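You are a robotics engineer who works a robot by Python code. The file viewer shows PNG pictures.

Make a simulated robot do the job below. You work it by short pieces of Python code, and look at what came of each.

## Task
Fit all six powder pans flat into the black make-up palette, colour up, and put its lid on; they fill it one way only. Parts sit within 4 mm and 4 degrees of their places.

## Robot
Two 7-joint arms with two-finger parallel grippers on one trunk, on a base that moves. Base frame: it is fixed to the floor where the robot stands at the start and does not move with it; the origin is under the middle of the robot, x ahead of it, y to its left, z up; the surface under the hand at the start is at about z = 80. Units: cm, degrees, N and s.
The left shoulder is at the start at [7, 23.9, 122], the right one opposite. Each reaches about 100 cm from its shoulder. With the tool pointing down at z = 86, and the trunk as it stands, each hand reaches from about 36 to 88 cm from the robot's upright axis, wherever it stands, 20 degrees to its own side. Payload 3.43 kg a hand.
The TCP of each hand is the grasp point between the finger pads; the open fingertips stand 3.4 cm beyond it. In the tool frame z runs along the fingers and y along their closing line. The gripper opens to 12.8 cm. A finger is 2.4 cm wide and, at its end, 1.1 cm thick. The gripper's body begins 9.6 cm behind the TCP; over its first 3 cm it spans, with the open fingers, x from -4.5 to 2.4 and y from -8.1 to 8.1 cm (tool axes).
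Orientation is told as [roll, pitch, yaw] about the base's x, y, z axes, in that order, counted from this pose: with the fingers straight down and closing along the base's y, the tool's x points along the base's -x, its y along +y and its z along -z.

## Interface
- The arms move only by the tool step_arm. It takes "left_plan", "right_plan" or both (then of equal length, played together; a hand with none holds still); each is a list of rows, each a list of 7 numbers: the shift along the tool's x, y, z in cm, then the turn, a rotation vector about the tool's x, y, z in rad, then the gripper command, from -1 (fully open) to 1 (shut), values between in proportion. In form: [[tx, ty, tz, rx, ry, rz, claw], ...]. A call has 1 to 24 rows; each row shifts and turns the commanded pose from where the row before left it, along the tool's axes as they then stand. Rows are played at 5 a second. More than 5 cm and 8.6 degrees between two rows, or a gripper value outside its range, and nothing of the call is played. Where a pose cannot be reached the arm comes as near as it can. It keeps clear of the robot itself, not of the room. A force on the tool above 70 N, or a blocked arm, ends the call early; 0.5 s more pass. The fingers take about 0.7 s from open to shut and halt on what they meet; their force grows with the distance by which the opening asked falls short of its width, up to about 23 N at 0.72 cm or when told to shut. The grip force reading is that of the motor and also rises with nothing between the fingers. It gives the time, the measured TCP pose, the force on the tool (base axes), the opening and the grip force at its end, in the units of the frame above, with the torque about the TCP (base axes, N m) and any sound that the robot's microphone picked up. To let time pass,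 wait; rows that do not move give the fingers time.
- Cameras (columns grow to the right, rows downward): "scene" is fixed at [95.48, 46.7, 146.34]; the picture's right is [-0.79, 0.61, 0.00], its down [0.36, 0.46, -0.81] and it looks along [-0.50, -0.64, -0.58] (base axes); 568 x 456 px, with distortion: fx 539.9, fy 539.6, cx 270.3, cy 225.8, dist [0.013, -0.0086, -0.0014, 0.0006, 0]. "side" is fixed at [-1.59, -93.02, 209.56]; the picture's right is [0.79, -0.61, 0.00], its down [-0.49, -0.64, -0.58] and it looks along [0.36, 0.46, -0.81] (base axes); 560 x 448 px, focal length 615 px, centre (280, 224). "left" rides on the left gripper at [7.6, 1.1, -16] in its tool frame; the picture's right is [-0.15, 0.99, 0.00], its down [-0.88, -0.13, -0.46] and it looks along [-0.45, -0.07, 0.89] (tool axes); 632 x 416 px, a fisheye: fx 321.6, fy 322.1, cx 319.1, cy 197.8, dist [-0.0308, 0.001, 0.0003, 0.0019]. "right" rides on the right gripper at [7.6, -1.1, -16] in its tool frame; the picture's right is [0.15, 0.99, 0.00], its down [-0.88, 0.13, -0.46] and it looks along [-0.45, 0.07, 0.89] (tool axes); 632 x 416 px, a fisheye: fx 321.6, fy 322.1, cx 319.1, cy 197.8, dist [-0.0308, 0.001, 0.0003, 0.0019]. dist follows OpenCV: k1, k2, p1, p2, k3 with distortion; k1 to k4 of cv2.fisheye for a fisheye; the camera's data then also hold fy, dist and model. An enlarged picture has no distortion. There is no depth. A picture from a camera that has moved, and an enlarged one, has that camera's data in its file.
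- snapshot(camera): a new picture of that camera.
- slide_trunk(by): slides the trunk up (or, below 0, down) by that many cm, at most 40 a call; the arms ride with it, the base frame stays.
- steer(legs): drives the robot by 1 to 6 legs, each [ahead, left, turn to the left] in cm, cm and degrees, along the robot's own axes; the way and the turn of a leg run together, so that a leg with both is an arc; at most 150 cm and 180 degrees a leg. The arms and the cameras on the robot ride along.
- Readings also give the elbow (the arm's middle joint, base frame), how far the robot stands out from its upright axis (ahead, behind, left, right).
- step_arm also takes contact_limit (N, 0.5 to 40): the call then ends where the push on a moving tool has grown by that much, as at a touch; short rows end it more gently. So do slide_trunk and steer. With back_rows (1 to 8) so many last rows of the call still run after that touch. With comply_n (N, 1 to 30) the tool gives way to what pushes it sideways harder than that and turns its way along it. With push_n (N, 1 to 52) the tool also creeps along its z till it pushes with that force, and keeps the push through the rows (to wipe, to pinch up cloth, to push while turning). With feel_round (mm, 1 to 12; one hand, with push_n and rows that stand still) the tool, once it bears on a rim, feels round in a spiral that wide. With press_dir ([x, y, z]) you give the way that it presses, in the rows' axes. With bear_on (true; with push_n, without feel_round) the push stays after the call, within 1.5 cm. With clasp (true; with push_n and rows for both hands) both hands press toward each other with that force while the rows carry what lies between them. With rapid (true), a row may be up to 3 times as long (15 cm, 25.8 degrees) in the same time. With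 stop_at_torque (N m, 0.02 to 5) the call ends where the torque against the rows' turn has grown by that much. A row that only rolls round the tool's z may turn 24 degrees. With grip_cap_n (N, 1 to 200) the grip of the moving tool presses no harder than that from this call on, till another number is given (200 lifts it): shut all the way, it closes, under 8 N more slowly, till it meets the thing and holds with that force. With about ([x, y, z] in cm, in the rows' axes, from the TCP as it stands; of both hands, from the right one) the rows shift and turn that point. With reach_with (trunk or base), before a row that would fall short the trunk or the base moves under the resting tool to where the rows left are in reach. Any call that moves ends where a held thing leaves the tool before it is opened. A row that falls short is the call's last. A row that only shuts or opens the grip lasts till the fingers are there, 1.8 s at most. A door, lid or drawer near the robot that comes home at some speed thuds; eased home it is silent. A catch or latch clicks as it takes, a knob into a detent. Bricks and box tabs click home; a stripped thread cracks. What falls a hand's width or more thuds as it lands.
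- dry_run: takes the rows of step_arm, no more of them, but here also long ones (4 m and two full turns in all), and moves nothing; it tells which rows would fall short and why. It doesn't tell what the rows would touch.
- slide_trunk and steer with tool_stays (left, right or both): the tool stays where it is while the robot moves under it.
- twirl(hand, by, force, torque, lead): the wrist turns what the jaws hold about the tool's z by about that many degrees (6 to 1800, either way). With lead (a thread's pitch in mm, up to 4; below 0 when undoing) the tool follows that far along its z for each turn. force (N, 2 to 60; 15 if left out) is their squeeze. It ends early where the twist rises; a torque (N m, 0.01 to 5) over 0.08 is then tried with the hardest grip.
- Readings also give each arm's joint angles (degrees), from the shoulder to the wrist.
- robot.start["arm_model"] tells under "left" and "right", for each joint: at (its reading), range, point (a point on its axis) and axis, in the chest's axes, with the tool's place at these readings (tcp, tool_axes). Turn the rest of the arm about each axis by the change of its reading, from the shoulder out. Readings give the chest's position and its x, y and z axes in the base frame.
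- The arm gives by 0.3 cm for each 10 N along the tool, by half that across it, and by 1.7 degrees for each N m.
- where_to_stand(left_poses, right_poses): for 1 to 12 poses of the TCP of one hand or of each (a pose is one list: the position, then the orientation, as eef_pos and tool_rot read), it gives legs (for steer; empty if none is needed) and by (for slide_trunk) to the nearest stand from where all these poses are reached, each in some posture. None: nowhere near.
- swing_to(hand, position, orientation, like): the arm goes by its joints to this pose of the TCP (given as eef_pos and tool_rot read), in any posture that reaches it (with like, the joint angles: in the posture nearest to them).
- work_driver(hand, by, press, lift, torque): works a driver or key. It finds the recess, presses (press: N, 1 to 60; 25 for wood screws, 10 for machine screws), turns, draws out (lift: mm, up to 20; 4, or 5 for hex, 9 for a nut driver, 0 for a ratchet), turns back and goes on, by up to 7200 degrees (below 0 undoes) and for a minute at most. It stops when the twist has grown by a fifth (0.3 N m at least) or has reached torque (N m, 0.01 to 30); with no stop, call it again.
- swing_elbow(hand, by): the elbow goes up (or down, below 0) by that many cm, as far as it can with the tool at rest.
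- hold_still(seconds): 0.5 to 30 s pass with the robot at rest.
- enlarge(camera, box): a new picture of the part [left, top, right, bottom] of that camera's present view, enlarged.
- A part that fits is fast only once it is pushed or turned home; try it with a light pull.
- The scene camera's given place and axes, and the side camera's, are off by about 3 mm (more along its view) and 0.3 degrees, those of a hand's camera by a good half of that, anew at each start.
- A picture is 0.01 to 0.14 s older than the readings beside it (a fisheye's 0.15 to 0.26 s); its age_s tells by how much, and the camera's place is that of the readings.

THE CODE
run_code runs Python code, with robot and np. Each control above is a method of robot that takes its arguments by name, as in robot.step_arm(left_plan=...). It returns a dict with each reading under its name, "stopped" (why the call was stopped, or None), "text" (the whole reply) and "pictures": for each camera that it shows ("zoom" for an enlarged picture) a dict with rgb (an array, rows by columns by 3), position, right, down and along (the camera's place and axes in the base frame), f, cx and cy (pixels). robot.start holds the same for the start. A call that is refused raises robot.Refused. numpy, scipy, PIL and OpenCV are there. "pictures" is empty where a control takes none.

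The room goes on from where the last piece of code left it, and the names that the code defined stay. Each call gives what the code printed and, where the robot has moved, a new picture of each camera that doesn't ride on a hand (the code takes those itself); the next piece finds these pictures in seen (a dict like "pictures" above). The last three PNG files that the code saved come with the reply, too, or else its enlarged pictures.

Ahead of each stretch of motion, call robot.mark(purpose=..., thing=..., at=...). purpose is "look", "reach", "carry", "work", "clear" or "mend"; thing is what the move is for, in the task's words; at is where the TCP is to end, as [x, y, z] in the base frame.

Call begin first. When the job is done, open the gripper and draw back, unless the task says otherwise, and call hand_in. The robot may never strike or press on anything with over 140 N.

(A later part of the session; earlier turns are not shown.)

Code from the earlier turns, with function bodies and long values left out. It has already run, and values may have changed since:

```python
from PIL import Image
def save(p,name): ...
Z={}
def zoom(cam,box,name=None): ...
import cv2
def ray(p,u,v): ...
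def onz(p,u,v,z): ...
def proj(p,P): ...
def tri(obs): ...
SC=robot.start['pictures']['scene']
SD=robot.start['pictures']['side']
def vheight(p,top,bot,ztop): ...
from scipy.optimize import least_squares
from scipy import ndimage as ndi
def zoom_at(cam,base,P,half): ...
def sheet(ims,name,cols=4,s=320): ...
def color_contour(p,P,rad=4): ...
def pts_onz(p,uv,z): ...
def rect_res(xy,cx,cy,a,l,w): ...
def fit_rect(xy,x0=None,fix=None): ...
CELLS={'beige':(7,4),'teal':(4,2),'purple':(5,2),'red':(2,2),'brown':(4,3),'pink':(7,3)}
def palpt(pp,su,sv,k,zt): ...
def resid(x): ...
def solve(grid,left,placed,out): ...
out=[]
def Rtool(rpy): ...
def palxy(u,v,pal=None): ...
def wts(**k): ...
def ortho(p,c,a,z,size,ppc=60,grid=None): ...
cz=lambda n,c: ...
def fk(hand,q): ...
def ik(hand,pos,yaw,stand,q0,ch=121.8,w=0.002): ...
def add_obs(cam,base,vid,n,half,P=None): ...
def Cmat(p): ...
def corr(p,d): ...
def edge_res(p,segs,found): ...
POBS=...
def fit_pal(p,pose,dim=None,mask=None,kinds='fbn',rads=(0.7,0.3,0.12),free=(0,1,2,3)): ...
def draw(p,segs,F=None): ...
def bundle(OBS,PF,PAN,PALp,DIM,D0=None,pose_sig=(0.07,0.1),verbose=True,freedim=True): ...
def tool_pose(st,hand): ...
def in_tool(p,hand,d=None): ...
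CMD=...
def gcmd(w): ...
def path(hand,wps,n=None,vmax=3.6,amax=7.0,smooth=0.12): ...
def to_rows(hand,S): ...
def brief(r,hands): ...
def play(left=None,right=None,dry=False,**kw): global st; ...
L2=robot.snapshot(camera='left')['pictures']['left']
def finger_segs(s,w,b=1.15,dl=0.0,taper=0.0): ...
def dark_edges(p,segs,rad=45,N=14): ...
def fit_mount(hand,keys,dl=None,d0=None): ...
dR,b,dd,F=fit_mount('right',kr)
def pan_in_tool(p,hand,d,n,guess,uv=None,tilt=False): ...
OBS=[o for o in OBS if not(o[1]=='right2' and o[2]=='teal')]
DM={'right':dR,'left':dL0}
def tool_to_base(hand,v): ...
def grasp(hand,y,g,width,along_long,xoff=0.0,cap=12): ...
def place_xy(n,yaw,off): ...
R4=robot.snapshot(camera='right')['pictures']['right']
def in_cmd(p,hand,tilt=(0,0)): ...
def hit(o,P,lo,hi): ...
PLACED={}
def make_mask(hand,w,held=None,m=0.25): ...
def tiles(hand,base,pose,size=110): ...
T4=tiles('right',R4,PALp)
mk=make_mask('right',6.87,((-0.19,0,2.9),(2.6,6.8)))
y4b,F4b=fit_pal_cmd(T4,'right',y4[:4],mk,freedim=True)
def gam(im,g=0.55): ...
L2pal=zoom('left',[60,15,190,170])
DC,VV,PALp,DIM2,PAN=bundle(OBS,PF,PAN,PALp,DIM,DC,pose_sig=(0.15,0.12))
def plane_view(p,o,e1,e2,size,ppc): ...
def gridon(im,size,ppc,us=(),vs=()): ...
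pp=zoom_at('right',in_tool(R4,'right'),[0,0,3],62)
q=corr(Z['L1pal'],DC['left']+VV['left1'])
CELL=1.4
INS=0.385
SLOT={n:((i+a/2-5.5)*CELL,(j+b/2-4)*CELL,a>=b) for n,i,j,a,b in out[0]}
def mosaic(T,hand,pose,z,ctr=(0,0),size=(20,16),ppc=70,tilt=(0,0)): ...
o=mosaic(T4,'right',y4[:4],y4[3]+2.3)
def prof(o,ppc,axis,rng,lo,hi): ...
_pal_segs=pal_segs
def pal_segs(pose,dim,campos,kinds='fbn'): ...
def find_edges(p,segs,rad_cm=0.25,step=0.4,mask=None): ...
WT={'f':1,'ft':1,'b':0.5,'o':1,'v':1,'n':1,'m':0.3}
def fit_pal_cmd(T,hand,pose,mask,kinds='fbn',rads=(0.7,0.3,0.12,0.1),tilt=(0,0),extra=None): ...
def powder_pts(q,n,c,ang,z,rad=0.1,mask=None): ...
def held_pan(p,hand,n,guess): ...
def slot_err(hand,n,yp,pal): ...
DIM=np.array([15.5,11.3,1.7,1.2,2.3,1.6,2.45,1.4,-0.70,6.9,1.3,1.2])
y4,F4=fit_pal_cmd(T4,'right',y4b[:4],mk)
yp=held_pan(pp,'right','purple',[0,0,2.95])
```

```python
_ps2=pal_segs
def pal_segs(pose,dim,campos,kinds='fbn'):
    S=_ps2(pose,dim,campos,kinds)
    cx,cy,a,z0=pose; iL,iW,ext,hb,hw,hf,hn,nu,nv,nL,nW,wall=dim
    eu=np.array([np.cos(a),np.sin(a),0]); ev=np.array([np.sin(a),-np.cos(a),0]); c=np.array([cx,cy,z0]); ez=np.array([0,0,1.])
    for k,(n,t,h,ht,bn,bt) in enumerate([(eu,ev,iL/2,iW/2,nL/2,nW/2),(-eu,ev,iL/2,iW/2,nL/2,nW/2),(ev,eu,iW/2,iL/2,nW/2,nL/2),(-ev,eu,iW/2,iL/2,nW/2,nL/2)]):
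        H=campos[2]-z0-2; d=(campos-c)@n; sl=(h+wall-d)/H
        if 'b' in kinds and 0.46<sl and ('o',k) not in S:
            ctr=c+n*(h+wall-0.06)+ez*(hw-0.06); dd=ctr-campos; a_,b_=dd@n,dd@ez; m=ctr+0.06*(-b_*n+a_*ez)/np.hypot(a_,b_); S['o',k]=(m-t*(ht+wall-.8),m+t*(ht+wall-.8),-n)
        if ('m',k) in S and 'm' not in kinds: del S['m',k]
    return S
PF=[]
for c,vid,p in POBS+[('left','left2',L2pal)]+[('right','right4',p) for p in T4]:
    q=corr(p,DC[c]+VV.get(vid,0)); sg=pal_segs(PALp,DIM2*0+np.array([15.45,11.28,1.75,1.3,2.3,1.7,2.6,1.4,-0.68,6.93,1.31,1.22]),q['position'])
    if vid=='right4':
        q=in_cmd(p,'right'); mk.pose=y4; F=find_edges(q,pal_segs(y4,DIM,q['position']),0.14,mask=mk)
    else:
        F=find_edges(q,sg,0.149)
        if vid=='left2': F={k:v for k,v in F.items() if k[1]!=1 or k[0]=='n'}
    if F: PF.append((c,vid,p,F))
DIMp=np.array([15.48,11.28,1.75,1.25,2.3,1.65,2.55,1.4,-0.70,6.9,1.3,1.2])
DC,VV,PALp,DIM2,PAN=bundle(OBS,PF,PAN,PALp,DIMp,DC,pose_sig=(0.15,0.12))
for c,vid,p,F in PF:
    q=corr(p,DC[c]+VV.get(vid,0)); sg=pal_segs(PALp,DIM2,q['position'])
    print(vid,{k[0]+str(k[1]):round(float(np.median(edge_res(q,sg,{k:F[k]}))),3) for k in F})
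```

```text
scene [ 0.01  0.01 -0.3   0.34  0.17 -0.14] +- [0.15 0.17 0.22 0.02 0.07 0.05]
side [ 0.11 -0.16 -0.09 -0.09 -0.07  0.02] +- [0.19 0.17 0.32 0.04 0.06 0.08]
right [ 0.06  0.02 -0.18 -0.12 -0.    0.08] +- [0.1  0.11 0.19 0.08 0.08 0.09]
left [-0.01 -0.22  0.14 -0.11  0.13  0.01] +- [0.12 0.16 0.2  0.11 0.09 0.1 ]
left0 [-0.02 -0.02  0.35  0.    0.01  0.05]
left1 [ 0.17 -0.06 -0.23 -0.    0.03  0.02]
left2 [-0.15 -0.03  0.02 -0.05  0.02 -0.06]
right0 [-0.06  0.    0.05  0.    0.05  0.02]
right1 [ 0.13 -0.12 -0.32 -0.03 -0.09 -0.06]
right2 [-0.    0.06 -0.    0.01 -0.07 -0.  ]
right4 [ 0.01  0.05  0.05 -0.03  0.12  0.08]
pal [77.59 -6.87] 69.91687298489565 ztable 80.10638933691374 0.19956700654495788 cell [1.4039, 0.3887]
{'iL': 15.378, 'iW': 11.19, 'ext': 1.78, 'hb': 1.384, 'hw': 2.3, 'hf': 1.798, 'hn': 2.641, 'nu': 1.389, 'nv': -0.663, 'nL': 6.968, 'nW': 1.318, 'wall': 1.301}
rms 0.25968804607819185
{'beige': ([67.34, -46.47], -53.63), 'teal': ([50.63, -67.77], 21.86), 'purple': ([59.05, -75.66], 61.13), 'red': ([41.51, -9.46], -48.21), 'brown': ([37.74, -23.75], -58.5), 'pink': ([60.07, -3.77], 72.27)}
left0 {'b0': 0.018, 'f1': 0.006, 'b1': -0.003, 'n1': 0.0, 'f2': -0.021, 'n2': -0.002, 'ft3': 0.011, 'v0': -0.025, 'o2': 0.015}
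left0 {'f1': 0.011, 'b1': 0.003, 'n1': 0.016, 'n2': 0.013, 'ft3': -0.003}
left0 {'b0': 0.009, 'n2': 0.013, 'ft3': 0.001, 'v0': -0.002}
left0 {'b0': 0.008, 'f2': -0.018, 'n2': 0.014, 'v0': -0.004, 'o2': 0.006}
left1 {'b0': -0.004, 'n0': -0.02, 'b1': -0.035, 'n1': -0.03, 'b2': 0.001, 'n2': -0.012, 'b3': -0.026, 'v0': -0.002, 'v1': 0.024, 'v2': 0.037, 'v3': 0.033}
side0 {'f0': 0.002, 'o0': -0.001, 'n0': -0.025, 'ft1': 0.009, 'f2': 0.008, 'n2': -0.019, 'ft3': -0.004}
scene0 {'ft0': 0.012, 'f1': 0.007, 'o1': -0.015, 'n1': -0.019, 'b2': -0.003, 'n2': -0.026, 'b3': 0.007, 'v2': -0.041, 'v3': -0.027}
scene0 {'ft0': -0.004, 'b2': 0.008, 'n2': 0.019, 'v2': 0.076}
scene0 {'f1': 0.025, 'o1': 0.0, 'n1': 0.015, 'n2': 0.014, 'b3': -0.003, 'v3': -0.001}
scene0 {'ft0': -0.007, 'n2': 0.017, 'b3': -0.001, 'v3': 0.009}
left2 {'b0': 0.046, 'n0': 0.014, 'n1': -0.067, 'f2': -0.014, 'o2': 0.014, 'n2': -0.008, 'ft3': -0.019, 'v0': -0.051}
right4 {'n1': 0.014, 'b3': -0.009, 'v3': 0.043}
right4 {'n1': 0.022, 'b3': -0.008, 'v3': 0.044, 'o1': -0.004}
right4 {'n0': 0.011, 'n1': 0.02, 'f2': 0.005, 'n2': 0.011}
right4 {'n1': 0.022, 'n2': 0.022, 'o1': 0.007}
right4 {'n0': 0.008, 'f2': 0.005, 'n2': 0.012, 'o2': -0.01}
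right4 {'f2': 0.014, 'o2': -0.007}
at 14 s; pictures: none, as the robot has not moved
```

```python
DIM=DIM2.copy(); CELL=1.404; INS=0.389; WT['v']=0.0; FLOOR=DIM[4]-0.6
SLOT={n:((i+a/2-5.5)*CELL,(j+b/2-4)*CELL,a>=b) for n,i,j,a,b in out[0]}
def slot_err(hand,n,yp,pal):
    P=tool_to_base(hand,[yp[0],yp[1],yp[3]]); a=pal[2]; d=P[:2]-pal[:2]
    u=d@[np.cos(a),np.sin(a)]-SLOT[n][0]; v=d@[np.sin(a),-np.cos(a)]-SLOT[n][1]
    ang=(CMD[hand]['yaw']-yp[2]-np.degrees(a)+45)%90-45; h=P[2]-1.2-(pal[3]+FLOOR)
    print(f'{n}: du {u:.3f} dv {v:.3f} turn {ang:.2f} height {h:.2f}'); return np.array([u,v,ang,h])
y4,F4=fit_pal_cmd(T4,'right',y4,mk,rads=(0.3,0.12,0.1))
yp=held_pan(pp,'right','purple',[0,0,2.95]); e=slot_err('right','purple',yp,y4)
def goal(hand,e,pal,du=0,dv=0,h=0,turn=0,w=0):
    a=pal[2]; c=CMD[hand]; xy=c['p'][:2]+(du-e[0])*np.array([np.cos(a),np.sin(a)])+(dv-e[1])*np.array([np.sin(a),-np.cos(a)])
    return [*xy,c['p'][2]+h-e[3],c['yaw']+turn-e[2],w]
def measure(hand,n,pal,yp,show=None,ctr=None):
    base=robot.snapshot(camera=hand)['pictures'][hand]
    lx,ly=(np.array(CELLS[n])*CELL-0.1)[::(1 if abs(np.cos(np.radians(yp[2])))>0.7 else -1)]
    half=int(np.clip(max(lx,ly)*8.8+8,36,100))
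    p=zoom_at(hand,in_tool(base,hand),[yp[0],yp[1],yp[3]],half); yp=held_pan(p,hand,n,[yp[0],yp[1],yp[3]])
    mk=make_mask(hand,ly,((yp[0],yp[1],yp[3]),(lx,ly))); T=tiles(hand,base,pal)
    pal,F=fit_pal_cmd(T,hand,pal,mk); e=slot_err(hand,n,yp,pal)
    if show: Image.fromarray(gam(zoom_at(hand,in_tool(base,hand),[yp[0]+1,yp[1],yp[3]],half+25)['rgb'],0.7)).save(show)
    return pal,yp,e,T,F
g1=goal('right',e,y4,0.22,0.22,1.2); g2=goal('right',e,y4,0.22,0.22,0.25); print(g1,g2)
robot.mark(purpose='carry',thing='purple powder pan',at=g2[:3])
S=np.array([(np.array(g1)+[*CMD['right']['p'],CMD['right']['yaw'],0])/2,g1,(np.array(g1)+g2)/2,g2])
play(right=S,contact_limit=4)
pal,yp,e,T,F=measure('right','purple',y4,yp,'a.png')
```

```text
pal [77.71 -7.18] ang 69.65 z 79.55 {'n1': (8, 0.017), 'b3': (24, 0.008), 'v3': (23, 0.059), 'o1': (23, -0.004), 'n0': (4, 0.025), 'n2': (22, 0.003), 'f2': (33, 0.005), 'o2': (38, -0.008)}
purple in tool [-0.19  0.01 89.97  2.89] err 0.0035 size [6.62 2.43] | with tilt [-0.2   0.01 90.1   2.91  0.32 -0.53] 0.0005
purple: du 0.188 dv -0.050 turn 0.26 height 1.86
[np.float64(73.87688381281347), np.float64(-12.058551728238912), np.float64(86.5444878152851), np.float64(-110.38275569963098), 0] [np.float64(73.87688381281347), np.float64(-12.058551728238912), np.float64(85.59448781528509), np.float64(-110.38275569963098), 0]
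stopped: None clock 16.6
right cmd [ 73.88 -12.06  85.59] -110.38 | read [73.57, -11.96, 85.95] [-0.1, 0.0, -110.3] F [-0.5, -0.2, -0.2] T [0.0, 0.03, -0.01] w 6.87 10.7 j [68.5, 18.7, -77.4, 93.2, -110.1, 96.0, 1.5] el [59.28, -43.09, 107.28]
["right joints allow a turn about the tool's z of: [180.0, -170.0]"]
purple in tool [-0.2   0.01 89.97  2.92] err 0.0035 size [6.62 2.42] | with tilt [-0.21  0.01 90.08  2.94  0.27 -0.51] 0.0006
pal [78.1  -6.15] ang 69.86 z 79.51 {'b3': (35, 0.005), 'v3': (32, 0.053), 'n2': (23, 0.004), 'f2': (51, -0.005), 'o2': (55, 0.0)}
purple: du -0.887 dv 0.185 turn -0.22 height 0.26
at 17 s; pictures: scene, side, a.png
```

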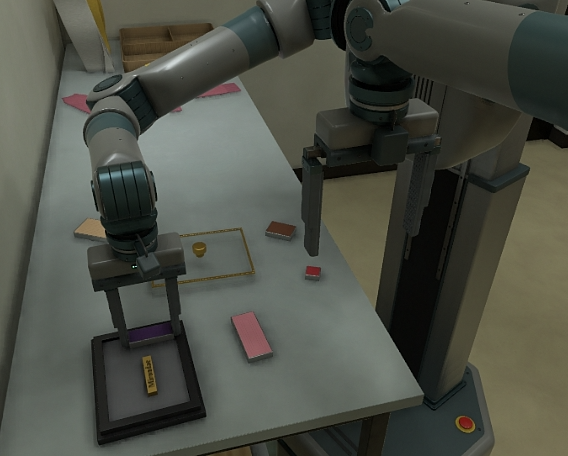

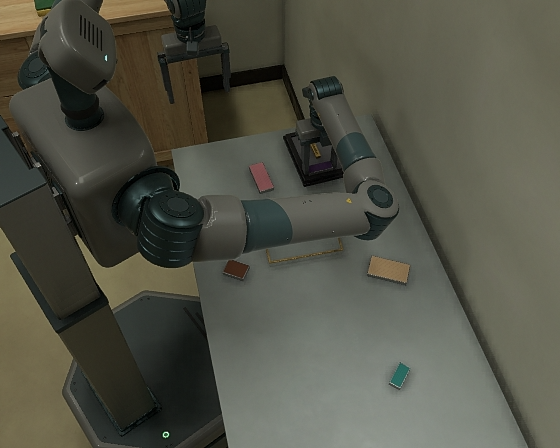

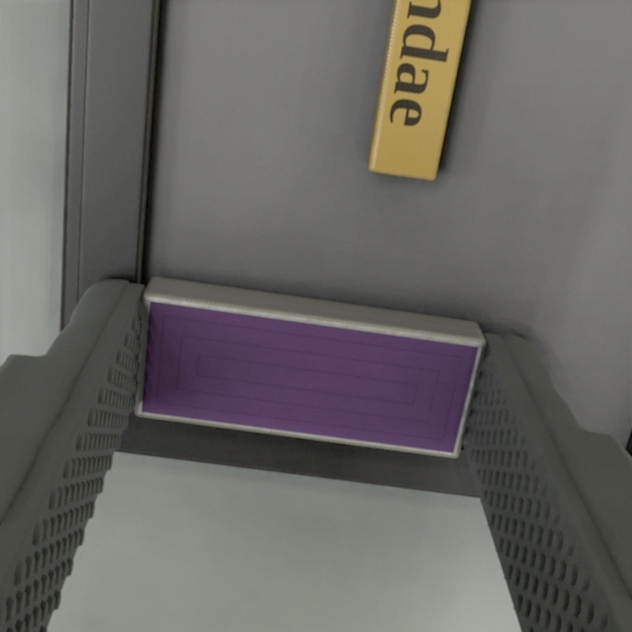

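```python
mk=make_mask('right',6.9,((yp[0],yp[1],yp[3]),(2.7,6.9)))
pal,F=fit_pal_cmd(T,'right',y4,mk,rads=(0.35,0.15,0.1)); e=slot_err('right','purple',yp,pal)
fit_pal_cmd.__defaults__=('fbn',(0.4,0.2,0.1),(0,0),None)
a=zoom_at('scene',SC,[*palxy(-6.3,-2.1),82.3],30); b_=zoom_at('side',SD,[*palxy(-6.3,-2.1),82.3],26)
sheet([gam(a['rgb'],0.7),gam(b_['rgb'],0.7)],'a.png',2,640)
```

```text
pal [77.78 -7.01] ang 69.86 z 79.5 {'b3': (37, 0.003), 'v3': (32, 0.051), 'n1': (4, 0.012), 'o1': (22, 0.001), 'n0': (3, 0.024), 'n2': (26, 0.006), 'f2': (51, -0.005), 'o2': (55, -0.001)}
purple: du 0.033 dv 0.183 turn -0.21 height 0.27
at 17 s; pictures: a.png
```

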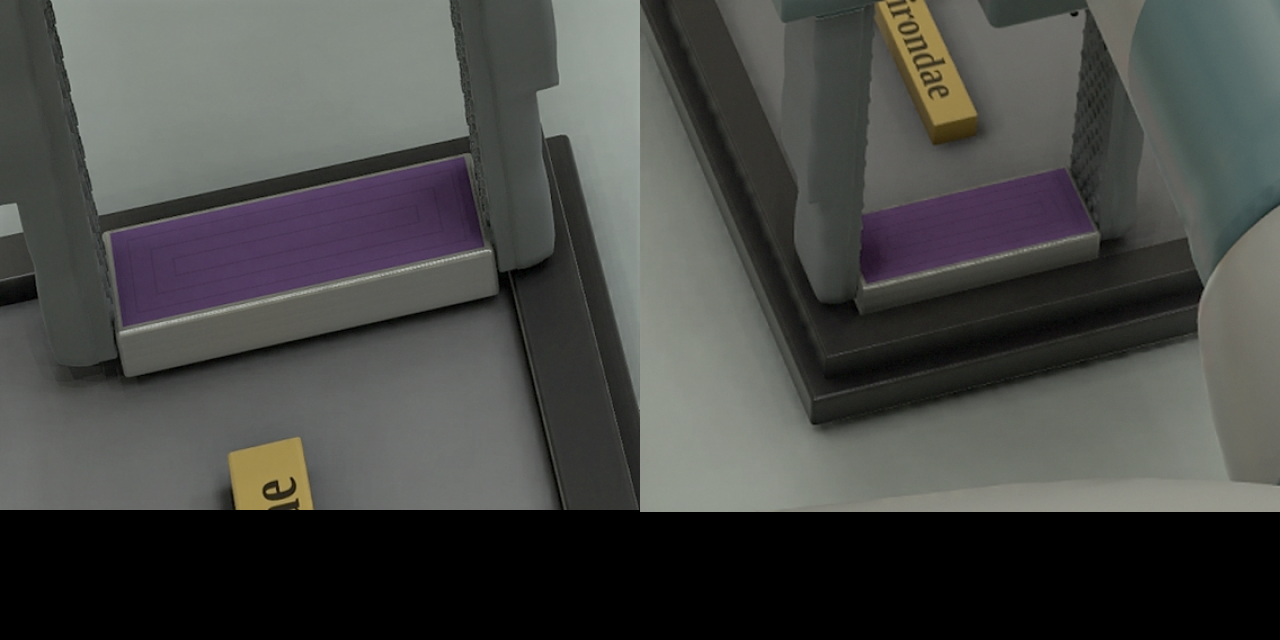

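```python
g1=goal('right',e,pal,-0.02,-0.03,0.12); g2=goal('right',e,pal,-0.02,-0.03,-0.03)
robot.mark(purpose='carry',thing='purple powder pan',at=g2[:3])
play(right=np.array([g1,g2]),contact_limit=4)
pal,yp,e,T,F=measure('right','purple',pal,yp)
a=zoom_at('scene',SC,[*palxy(-6.3,-2.1),82.3],30); b_=zoom_at('side',SD,[*palxy(-6.3,-2.1),82.3],26)
sheet([gam(a['rgb'],0.7),gam(b_['rgb'],0.7)],'a.png',2,640)
```

```text
stopped: stopped in row 2 (right hand): the force on the tool changed by as much as was asked; the commanded pose now lies on the row's line, as far along as the tool got clock 17.9
right cmd [ 73.66 -12.03  85.3 ] -110.17 | read [73.45, -11.93, 85.8] [-0.2, 0.0, -110.3] F [-0.1, 0.9, 0.1] T [0.0, 0.01, -0.03] w 6.87 10.1 j [68.4, 18.7, -77.5, 93.2, -110.2, 95.9, 1.5] el [59.28, -42.99, 107.14]
["right joints allow a turn about the tool's z of: [180.0, -170.0]", "stopped in row 2 (right hand): the force on the tool changed by as much as was asked; the commanded pose now lies on the row's line, as far along as the tool got"]
purple in tool [-0.2   0.01 89.98  2.9 ] err 0.0036 size [6.62 2.42] | with tilt [-0.2   0.02 90.11  2.91  0.32 -0.51] 0.0006
pal [77.67 -6.91] ang 69.96 z 79.36 {'n1': (6, 0.006), 'b3': (33, 0.005), 'v3': (31, 0.05), 'o1': (23, 0.002), 'n0': (3, 0.028), 'n2': (25, 0.01), 'f2': (52, -0.008), 'o2': (55, 0.003)}
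purple: du -0.071 dv 0.100 turn -0.11 height 0.14
at 18 s; pictures: scene, side, a.png
```

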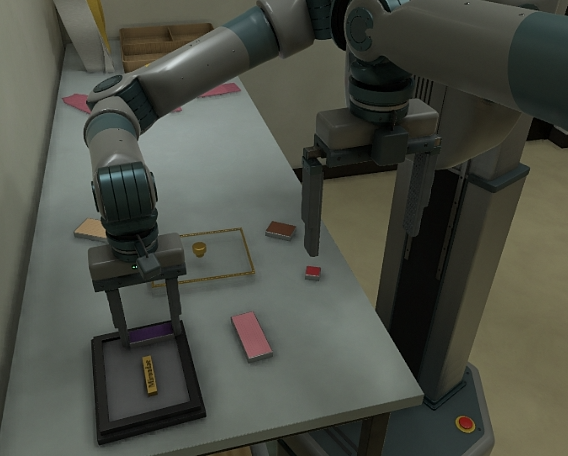

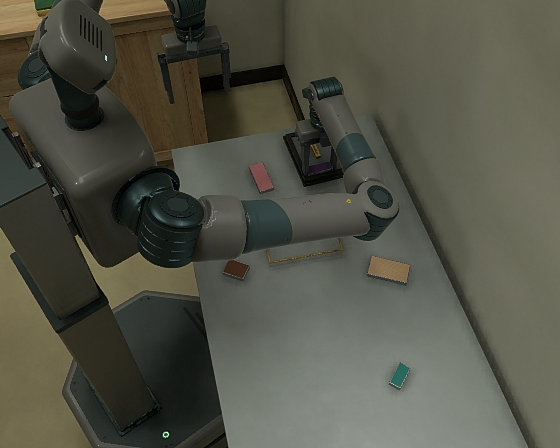

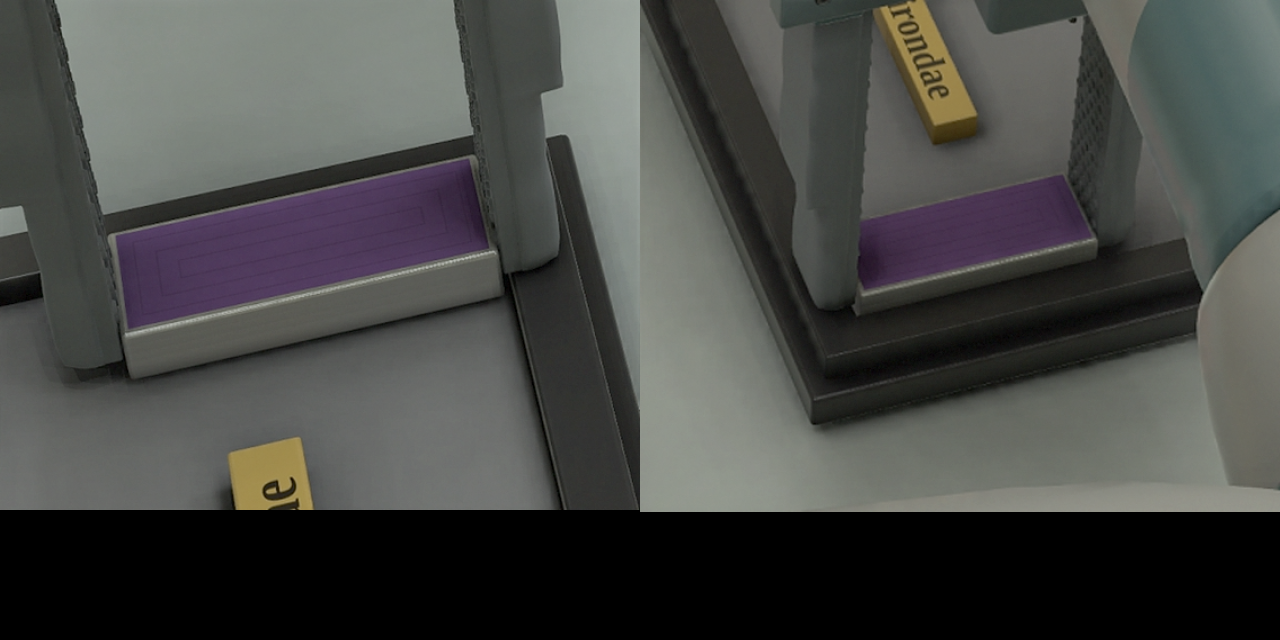

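```python
CMD['right']['p'][2]+=0.14; pal[3]+=0.14
g1=goal('right',e,pal,-0.05,-0.04,e[3])
robot.mark(purpose='carry',thing='purple powder pan',at=g1[:3])
play(right=np.array([g1]),contact_limit=4)
pal,yp,e,T,F=measure('right','purple',pal,yp)
a=zoom_at('scene',SC,[*palxy(-5.3,-4.6),82.3],20); b_=zoom_at('left',in_cmd(L2,'left'),[*palxy(-6.3,-4.1),82.3],30)
sheet([gam(a['rgb'],0.7),gam(b_['rgb'],0.7)],'a.png',2,640)
```

```text
stopped: None clock 18.5
right cmd [ 73.53 -11.97  85.44] -110.06 | read [73.33, -12.01, 85.86] [-0.1, 0.0, -110.3] F [1.9, -0.9, 0.4] T [-0.02, -0.01, 0.09] w 6.87 11.7 j [68.4, 18.7, -77.5, 93.7, -110.3, 96.0, 1.9] el [59.28, -42.99, 107.14]
["right joints allow a turn about the tool's z of: [180.0, -170.0]"]
purple in tool [-0.2   0.01 89.97  2.92] err 0.0037 size [6.62 2.42] | with tilt [-0.21  0.01 90.09  2.94  0.29 -0.52] 0.0007
pal [77.61 -6.87] ang 70.1 z 79.46 {'b3': (34, 0.0), 'v3': (31, 0.05), 'n1': (5, 0.02), 'o1': (23, -0.002), 'n0': (3, 0.014), 'n2': (26, 0.003), 'f2': (53, -0.01), 'o2': (56, 0.006)}
purple: du -0.064 dv 0.010 turn -0.13 height 0.16
at 18 s; pictures: scene, side, a.png
```

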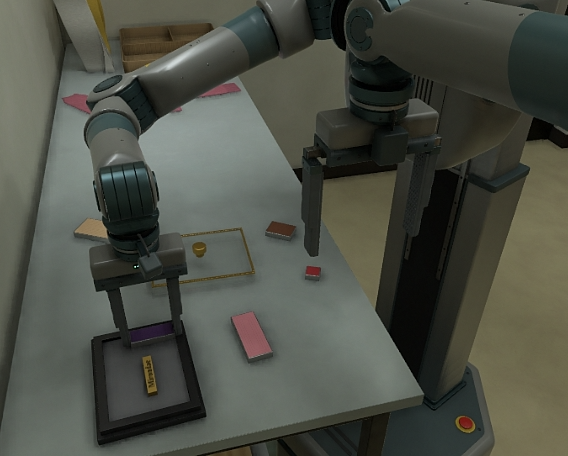

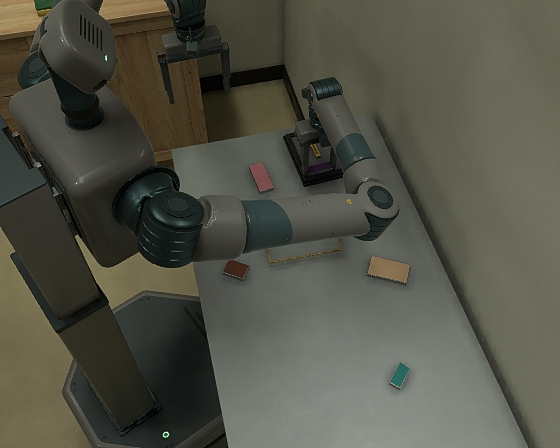

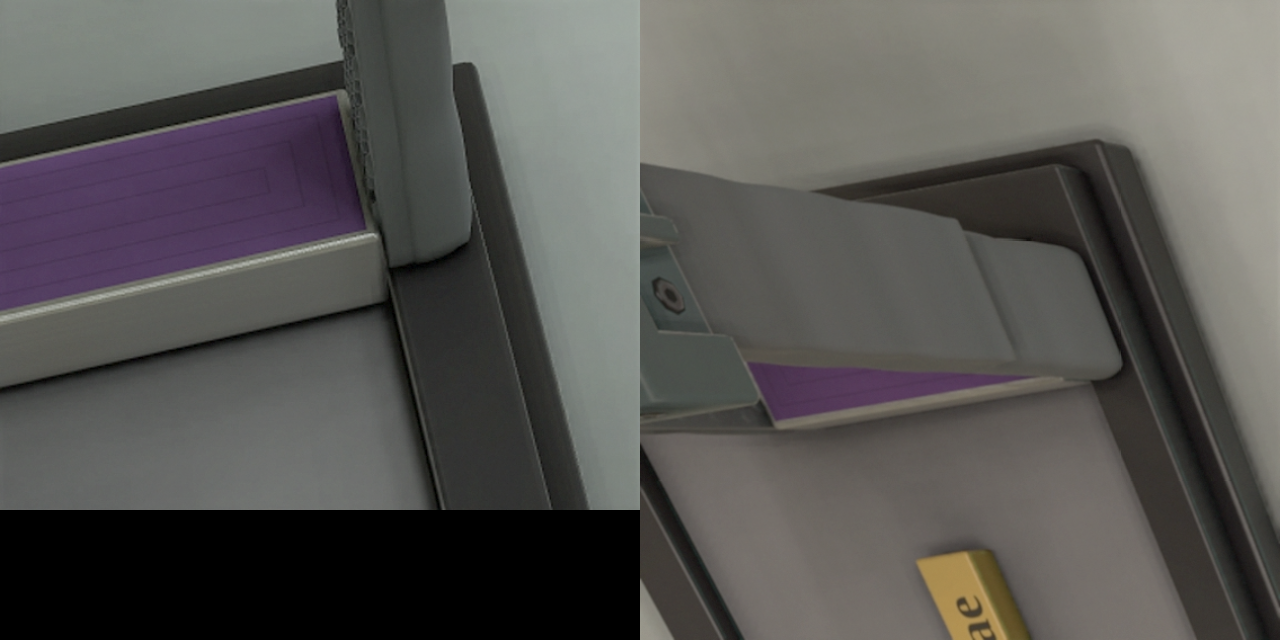

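```python
o=mosaic(T,'right',pal,pal[3]+DIM[4],ppc=100)
for lo,hi in[(-7.4,-6.7),(-5.8,-5.35),(5.2,5.8),(6.7,7.0)]: print(prof(o,100,'v',(-2,1),lo,hi),'\n')
print('bar v',prof(o,100,'v',(-1.9,-1.4),-1.5,-1.15),'\n',prof(o,100,'v',(-1.9,-1.4),-0.2,0.15))
print('bar u',prof(o,100,'u',(-0.9,-0.4),-2.3,-1.95),'\n',prof(o,100,'u',(-0.9,-0.4),4.7,5.05))
print('end',prof(o,100,'u',(-3,-1),-9.2,-8.7))
cp=in_cmd(T[0],'right')['position']; a=pal[2]; d=cp[:2]-pal[:2]; print('cam',d@[np.cos(a),np.sin(a)],d@[np.sin(a),-np.cos(a)],cp[2]-pal[3]-DIM[4])
Image.fromarray(gam(o[::2,::2])).save('a.png')
```

```text
-7.39:85 -7.38:85 -7.38:84 -7.37:84 -7.36:83 -7.34:83 -7.33:82 -7.33:81 -7.32:80 -7.30:79 -7.29:78 -7.29:78 -7.28:78 -7.26:78 -7.25:77 -7.25:77 -7.24:77 -7.22:77 -7.21:77 -7.21:78 -7.20:77 -7.18:70 -7.17:57 -7.17:43 -7.16:33 -7.14:30 -7.13:28 -7.12:26 -7.12:31 -7.11:46 -7.09:62 -7.08:68 -7.08:66 -7.07:60 -7.05:56 -7.04:54 -7.04:54 -7.03:53 -7.01:53 -7.00:53 -7.00:52 -6.99:52 -6.97:51 -6.96:51 -6.96:51 -6.95:51 -6.93:51 -6.92:51 -6.92:51 -6.91:51 -6.89:50 -6.88:51 -6.88:51 -6.87:52 -6.86:49 -6.84:40 -6.83:32 -6.83:37 -6.82:51 -6.80:63 -6.79:67 -6.79:63 -6.78:58 -6.76:55 -6.75:54 -6.75:53 -6.74:53 -6.72:53 -6.71:53 -6.71:53 

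-5.79:47 -5.79:47 -5.78:47 -5.76:47 -5.75:47 -5.75:47 -5.74:46 -5.72:44 -5.71:42 -5.71:38 -5.70:32 -5.68:25 -5.67:21 -5.67:19 -5.66:17 -5.64:17 -5.63:21 -5.62:28 -5.62:32 -5.61:30 -5.59:26 -5.58:21 -5.58:17 -5.57:11 -5.55:5 -5.54:2 -5.54:2 -5.53:3 -5.51:5 -5.50:6 -5.50:7 -5.49:7 -5.47:7 -5.46:9 -5.46:13 -5.45:17 -5.43:22 -5.42:28 -5.42:33 -5.41:38 -5.39:42 -5.38:46 -5.38:49 -5.37:52 -5.36:54 

5.21:64 5.21:63 5.22:63 5.24:63 5.25:62 5.25:61 5.26:61 5.28:60 5.29:60 5.29:60 5.30:59 5.32:59 5.33:58 5.33:58 5.34:59 5.36:60 5.37:58 5.38:52 5.38:40 5.39:25 5.41:15 5.42:10 5.42:10 5.43:11 5.45:12 5.46:13 5.46:14 5.47:15 5.49:15 5.50:16 5.50:17 5.51:17 5.53:18 5.54:18 5.54:19 5.55:19 5.57:19 5.58:19 5.58:20 5.59:20 5.61:20 5.62:20 5.62:19 5.63:18 5.64:18 5.66:18 5.67:21 5.67:28 5.68:41 5.70:54 5.71:63 5.71:65 5.72:60 5.74:51 5.75:41 5.75:34 5.76:32 5.78:33 5.79:33 5.79:34 

6.71:32 6.71:32 6.72:32 6.74:32 6.75:32 6.75:32 6.76:32 6.78:32 6.79:32 6.79:32 6.80:32 6.82:32 6.83:30 6.83:28 6.84:28 6.86:36 6.87:51 6.88:66 6.88:74 6.89:76 6.91:76 6.92:75 6.92:75 6.93:75 6.95:76 6.96:76 6.96:77 6.97:79 6.99:80 7.00:81 

bar v -1.50:52 -1.49:51 -1.48:51 -1.47:50 -1.46:50 -1.45:50 -1.44:49 -1.43:48 -1.42:47 -1.41:45 -1.40:44 -1.39:46 -1.38:48 -1.36:50 -1.35:51 -1.34:50 -1.33:50 -1.32:53 -1.31:63 -1.30:74 -1.29:82 -1.28:88 -1.27:93 -1.26:100 -1.25:106 -1.25:111 -1.24:109 -1.23:101 -1.22:93 -1.21:88 -1.20:86 -1.19:86 -1.18:86 -1.17:86 -1.16:86 
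 -0.20:86 -0.18:86 -0.17:86 -0.17:85 -0.15:85 -0.14:85 -0.14:85 -0.12:85 -0.12:85 -0.10:85 -0.10:85 -0.09:85 -0.07:86 -0.07:86 -0.06:85 -0.04:83 -0.04:80 -0.03:77 -0.01:75 -0.01:70 0.01:55 0.01:32 0.03:13 0.04:6 0.04:8 0.06:10 0.07:11 0.07:11 0.09:12 0.10:13 0.10:15 0.12:19 0.12:23 0.14:25 0.14:27
bar u -2.29:52 -2.29:51 -2.27:50 -2.27:48 -2.25:47 -2.25:46 -2.23:46 -2.23:45 -2.21:43 -2.21:43 -2.19:42 -2.19:42 -2.17:41 -2.17:40 -2.15:39 -2.15:38 -2.13:39 -2.12:48 -2.12:61 -2.10:71 -2.10:74 -2.08:76 -2.08:79 -2.06:83 -2.06:85 -2.04:85 -2.04:84 -2.02:84 -2.02:84 -2.00:84 -2.00:84 -1.99:84 -1.98:84 -1.97:84 -1.96:84 
 4.71:97 4.71:97 4.72:97 4.74:97 4.75:97 4.75:97 4.76:97 4.78:97 4.79:97 4.79:97 4.80:97 4.82:97 4.83:97 4.83:98 4.84:97 4.86:95 4.87:91 4.88:89 4.88:89 4.89:84 4.91:71 4.92:58 4.92:54 4.93:56 4.95:57 4.96:58 4.96:59 4.97:60 4.99:61 5.00:62 5.00:64 5.01:64 5.03:65 5.04:66 5.04:67
end -9.20:87 -9.19:86 -9.18:86 -9.16:85 -9.15:85 -9.14:84 -9.13:83 -9.12:82 -9.12:82 -9.11:81 -9.10:80 -9.09:80 -9.07:80 -9.06:80 -9.05:80 -9.04:80 -9.04:80 -9.03:80 -9.02:80 -9.01:80 -8.99:79 -8.98:73 -8.97:61 -8.96:46 -8.96:32 -8.95:26 -8.94:26 -8.93:28 -8.91:27 -8.90:26 -8.89:25 -8.88:25 -8.88:25 -8.87:25 -8.86:24 -8.85:25 -8.84:25 -8.82:24 -8.81:24 -8.80:24 -8.79:24 -8.79:24 -8.78:24 -8.77:24 -8.76:24 -8.74:24 -8.73:24 -8.72:24 -8.71:24 -8.71:24
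cam 1.4085267905650563 -3.2007962719515897 19.579143943489356
at 18 s; pictures: a.png
```

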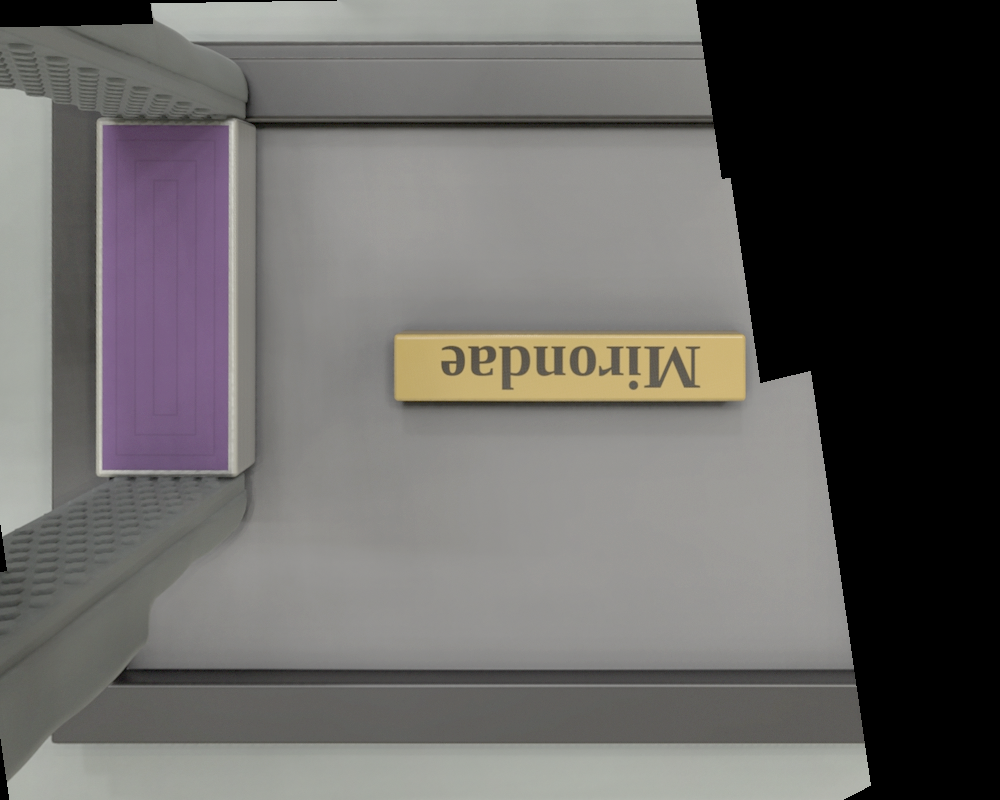

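```python
c=CMD['right']; robot.mark(purpose='clear',thing='purple powder pan',at=c['p'].tolist())
play(right=np.array([[*c['p'],c['yaw'],7.6]]*2))
pal,yp,e,T,F=measure('right','purple',pal,yp,'a.png')
a=zoom_at('scene',SC,[*palxy(-5.3,-4.6),82.3],20); save(a,'b.png')
```

```text
stopped: None clock 19.2
right cmd [ 73.53 -11.97  85.44] -110.06 | read [73.29, -11.96, 85.87] [-0.1, -0.1, -110.2] F [0.3, 0.2, 0.0] T [0.02, -0.04, 0.05] w 7.63 0.1 j [68.4, 18.6, -77.6, 93.6, -110.2, 96.1, 1.9] el [59.28, -42.99, 107.14]
["right joints allow a turn about the tool's z of: [180.0, -170.0]"]
purple in tool [-0.17  0.1  89.79  3.02] err 0.0008 size [6.63 2.42] | with tilt [-0.17  0.1  89.81  3.02  0.06  0.02] 0.0007
pal [77.73 -6.95] ang 70.02 z 79.47 {'b3': (34, 0.0), 'v3': (32, 0.049), 'o1': (23, -0.0), 'n0': (4, 0.013), 'n2': (27, 0.004), 'n1': (3, 0.014), 'f2': (53, -0.011), 'o2': (56, 0.005)}
purple: du -0.003 dv -0.026 turn 0.14 height 0.05
at 19 s; pictures: scene, side, a.png, b.png
```

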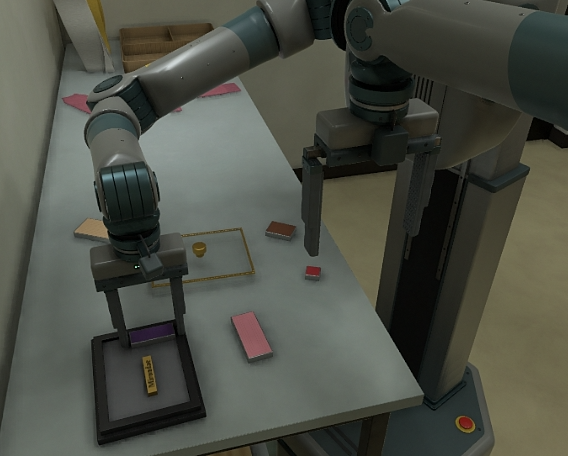

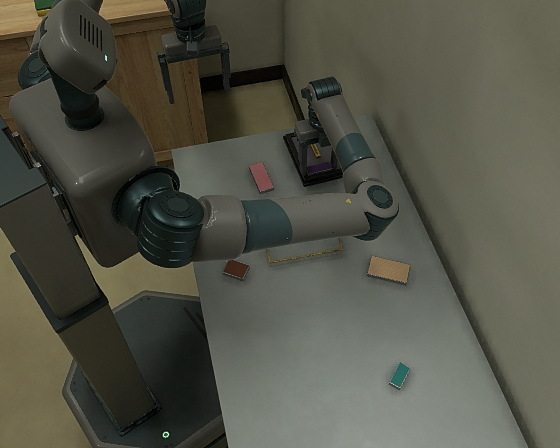

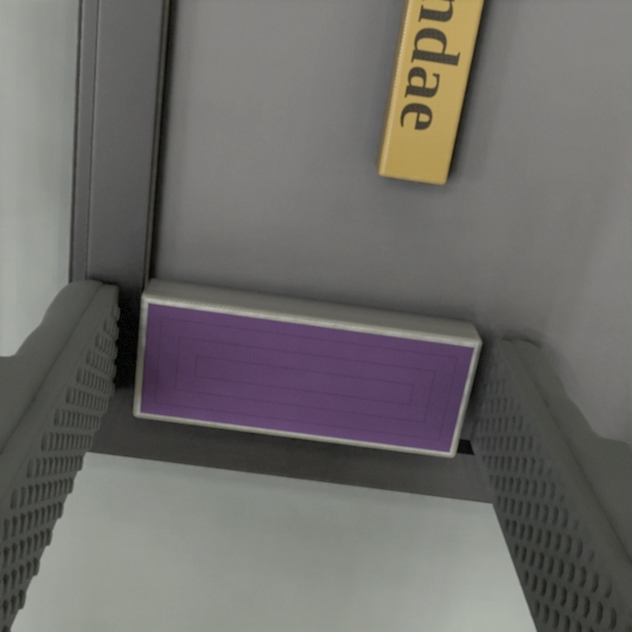

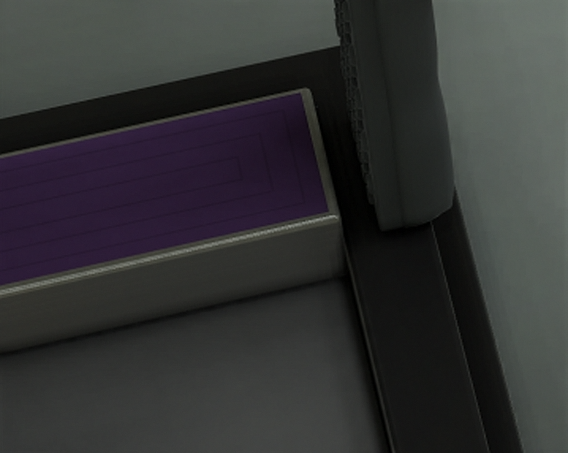

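```python
FLOOR+=0.05; PLACED['purple']=e.copy(); PALR=pal.copy()
c=CMD['right']; yt=np.degrees(PAN['teal'][2])-90; tx,ty=PAN['teal'][:2]+[0.15,0]
S=path('right',[[*c['p'][:2],88.5,c['yaw'],7.7],[c['p'][0]-3,c['p'][1]-8,91.5,c['yaw']+6,7.8],[tx+2,ty+5,91,yt-4,7.8],[tx,ty,86.2,yt,7.8]],n=24)
play(right=S,dry=True)
robot.mark(purpose='reach',thing='teal powder pan',at=[tx,ty,86.2])
play(right=S)
def look_pan(hand,n,zg=5.4,xg=0):
    base=robot.snapshot(camera=hand)['pictures'][hand]
    p=zoom_at(hand,in_tool(base,hand),[xg,0,zg],int(max(36,max(CELLS[n])*1.4*8+12))); save(p,'a.png')
    return held_pan(p,hand,n,[xg,0,zg])
y=look_pan('right','teal')
```

```text
24 every row is in reach
stopped: None clock 25.1
right cmd [ 50.78 -67.77  86.2 ] -68.14 | read [50.58, -67.6, 86.64] [-0.3, -0.1, -68.4] F [-0.6, 0.2, 0.6] T [-0.01, 0.03, -0.03] w 7.75 0.1 j [52.4, 95.9, -74.8, 114.4, -96.2, 68.4, -91.3] el [20.11, -75.17, 123.19]
["right joints allow a turn about the tool's z of: [260.0, -80.0]"]
teal in tool [-0.07  0.04 89.75  5.76] err 0.0018 size [5.23 2.41] | with tilt [-0.07  0.04 89.68  5.75 -0.18  0.32] 0.0003
at 25 s; pictures: scene, side, a.png
```

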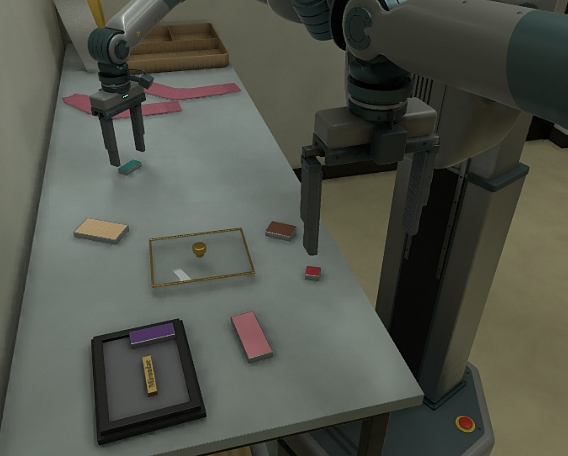

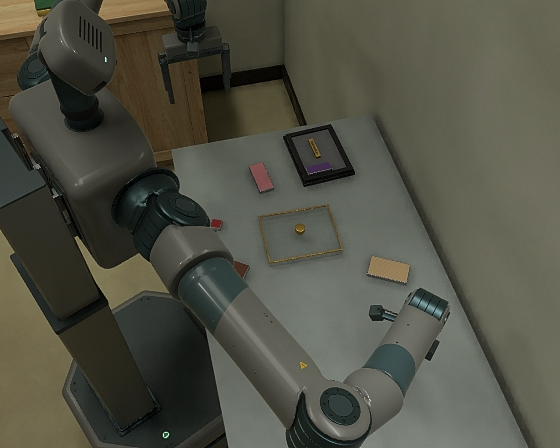

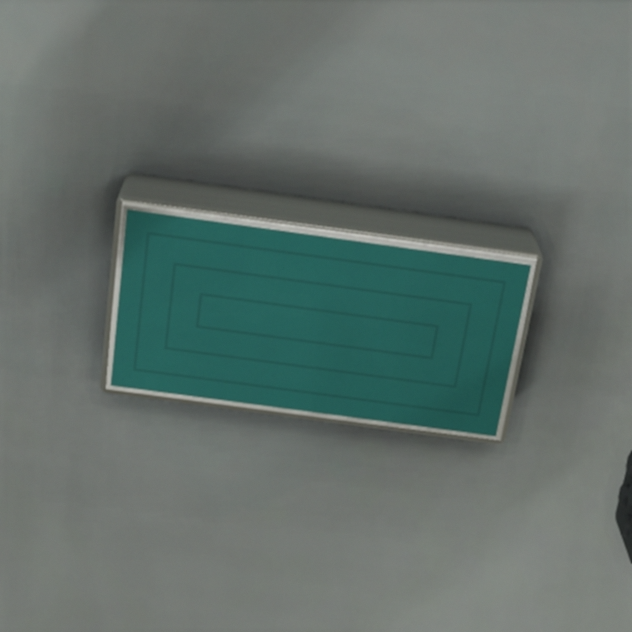

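```python
def grasp(hand,y,g,width,along_long,xoff=0.0):
    ang=(y[2]-(90 if along_long else 0)+90)%180-90
    P=tool_to_base(hand,[y[0]-xoff,y[1],y[3]-(3.4-g)]); yaw=CMD[hand]['yaw']-ang
    S=path(hand,[[*P[:2],P[2]+1.0,yaw,width+1.3],[*P,yaw,width+0.9]],n=4)
    return np.r_[S,[S[-1]],[[*P,yaw,0]]]
S=grasp('right',y,0.47,5.5,True)
robot.mark(purpose='reach',thing='teal powder pan',at=S[-1,:3].tolist())
play(right=S,grip_cap_n=12)
yp=look_pan('right','teal',2.95)
```

```text
stopped: None clock 27.3
right cmd [ 50.84 -67.82  83.37] -67.89 | read [50.54, -67.59, 83.78] [-0.1, 0.1, -68.0] F [0.4, 0.5, 1.2] T [0.03, 0.06, -0.03] w 5.46 11.0 j [50.1, 94.2, -76.7, 112.8, -98.3, 64.7, -91.2] el [20.94, -75.23, 122.25]
["right joints allow a turn about the tool's z of: [260.0, -80.0]"]
teal in tool [ -0.08   0.01 -89.79   2.74] err 0.0011 size [5.22 2.42] | with tilt [ -0.09   0.01 -89.96   2.76  -0.47  -0.23] 0.0005
at 27 s; pictures: scene, side, a.png
```

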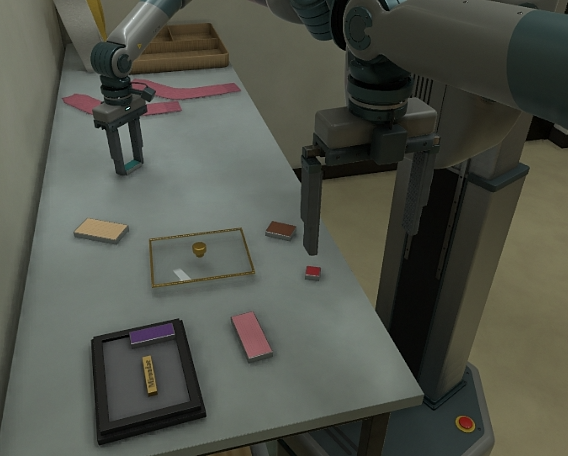

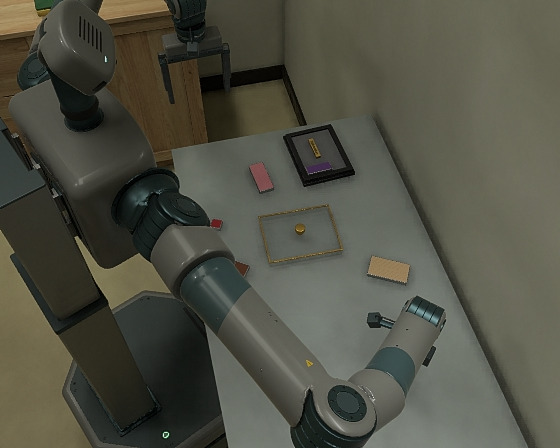

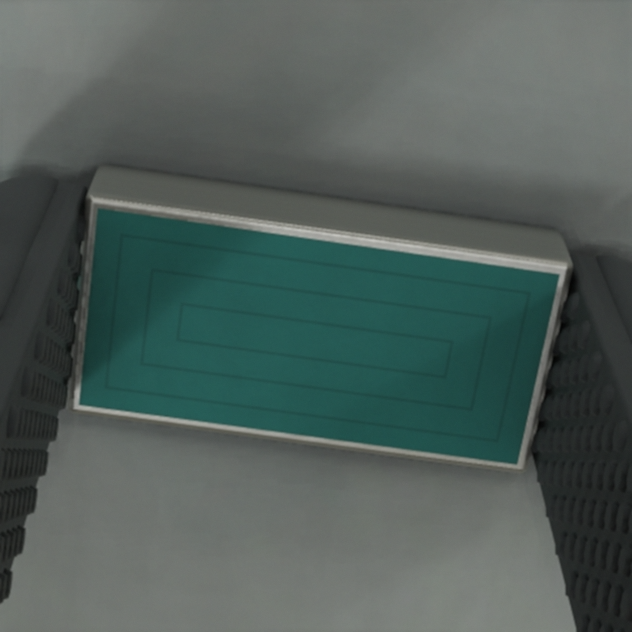

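```python
def place_goal(hand,n,pal,yp,yaw0,du=0,dv=0,h=1.3):
    yaw=yaw0+((np.degrees(pal[2])+yp[2]-yaw0+45)%90-45)
    xy=palxy(SLOT[n][0]+du,SLOT[n][1]+dv,dict(c=pal[:2],a=pal[2]))-(Rtool([0,0,yaw])@np.r_[yp[:2],0])[:2]
    return [*xy,pal[3]+FLOOR+h+1.2+yp[3],yaw,0]
pal=np.array([77.74,-7.05,np.radians(69.85),79.52])
g=place_goal('right','teal',pal,yp,-110,0,0.25,1.4); print(g); c=CMD['right']
S=path('right',[[c['p'][0]+0.3,c['p'][1]+0.8,89,c['yaw']-1,0],[66,-34,92,-90,0],[g[0],g[1]-0.5,90.5,g[3],0],g],n=24)
print(np.linalg.norm(np.diff(S[:,:3],axis=0),axis=1)); print(S[-4:])
robot.mark(purpose='carry',thing='teal powder pan',at=g[:3])
play(right=S)
pal,yp,e,T,F=measure('right','teal',pal,yp,'a.png')
```

```text
[np.float64(77.53132084051836), np.float64(-0.15839177015171396), np.float64(86.61524014816226), np.float64(-109.93526126229568), 0]
[2.02 2.79 3.45 3.86 3.87 3.87 3.87 3.87 3.87 3.87 3.86 3.85 3.86 3.86 3.86 3.86 3.86 3.86 3.86 3.76 2.54 1.78 0.61]
[[  76.88   -2.52   90.49 -108.82    0.  ]
 [  77.49   -0.58   88.96 -109.86    0.  ]
 [  77.53   -0.24   87.22 -109.93    0.  ]
 [  77.53   -0.16   86.62 -109.94    0.  ]]
stopped: None clock 33.3
right cmd [77.53 -0.16 86.62] -109.94 | read [77.22, 0.01, 87.07] [0.0, 0.3, -109.7] F [-0.4, 0.5, -0.4] T [-0.02, 0.0, 0.0] w 5.46 11.3 j [72.3, 1.8, -78.2, 72.9, -110.5, 94.7, -1.9] el [61.41, -30.41, 109.0]
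["right joints allow a turn about the tool's z of: [190.0, -170.0]"]
teal in tool [ -0.08   0.01 -89.82   2.76] err 0.0022 size [5.22 2.42] | with tilt [ -0.09   0.01 -89.88   2.78  -0.17  -0.41] 0.0003
pal [77.73 -7.12] ang 69.72 z 79.26 {'ft0': (23, 0.001), 'n2': (14, -0.0), 'b3': (5, -0.002), 'v3': (2, 0.075), 'f2': (5, -0.01), 'o2': (17, 0.003)}
teal: du 0.060 dv 0.218 turn 0.16 height 1.64
at 33 s; pictures: scene, side, a.png
```

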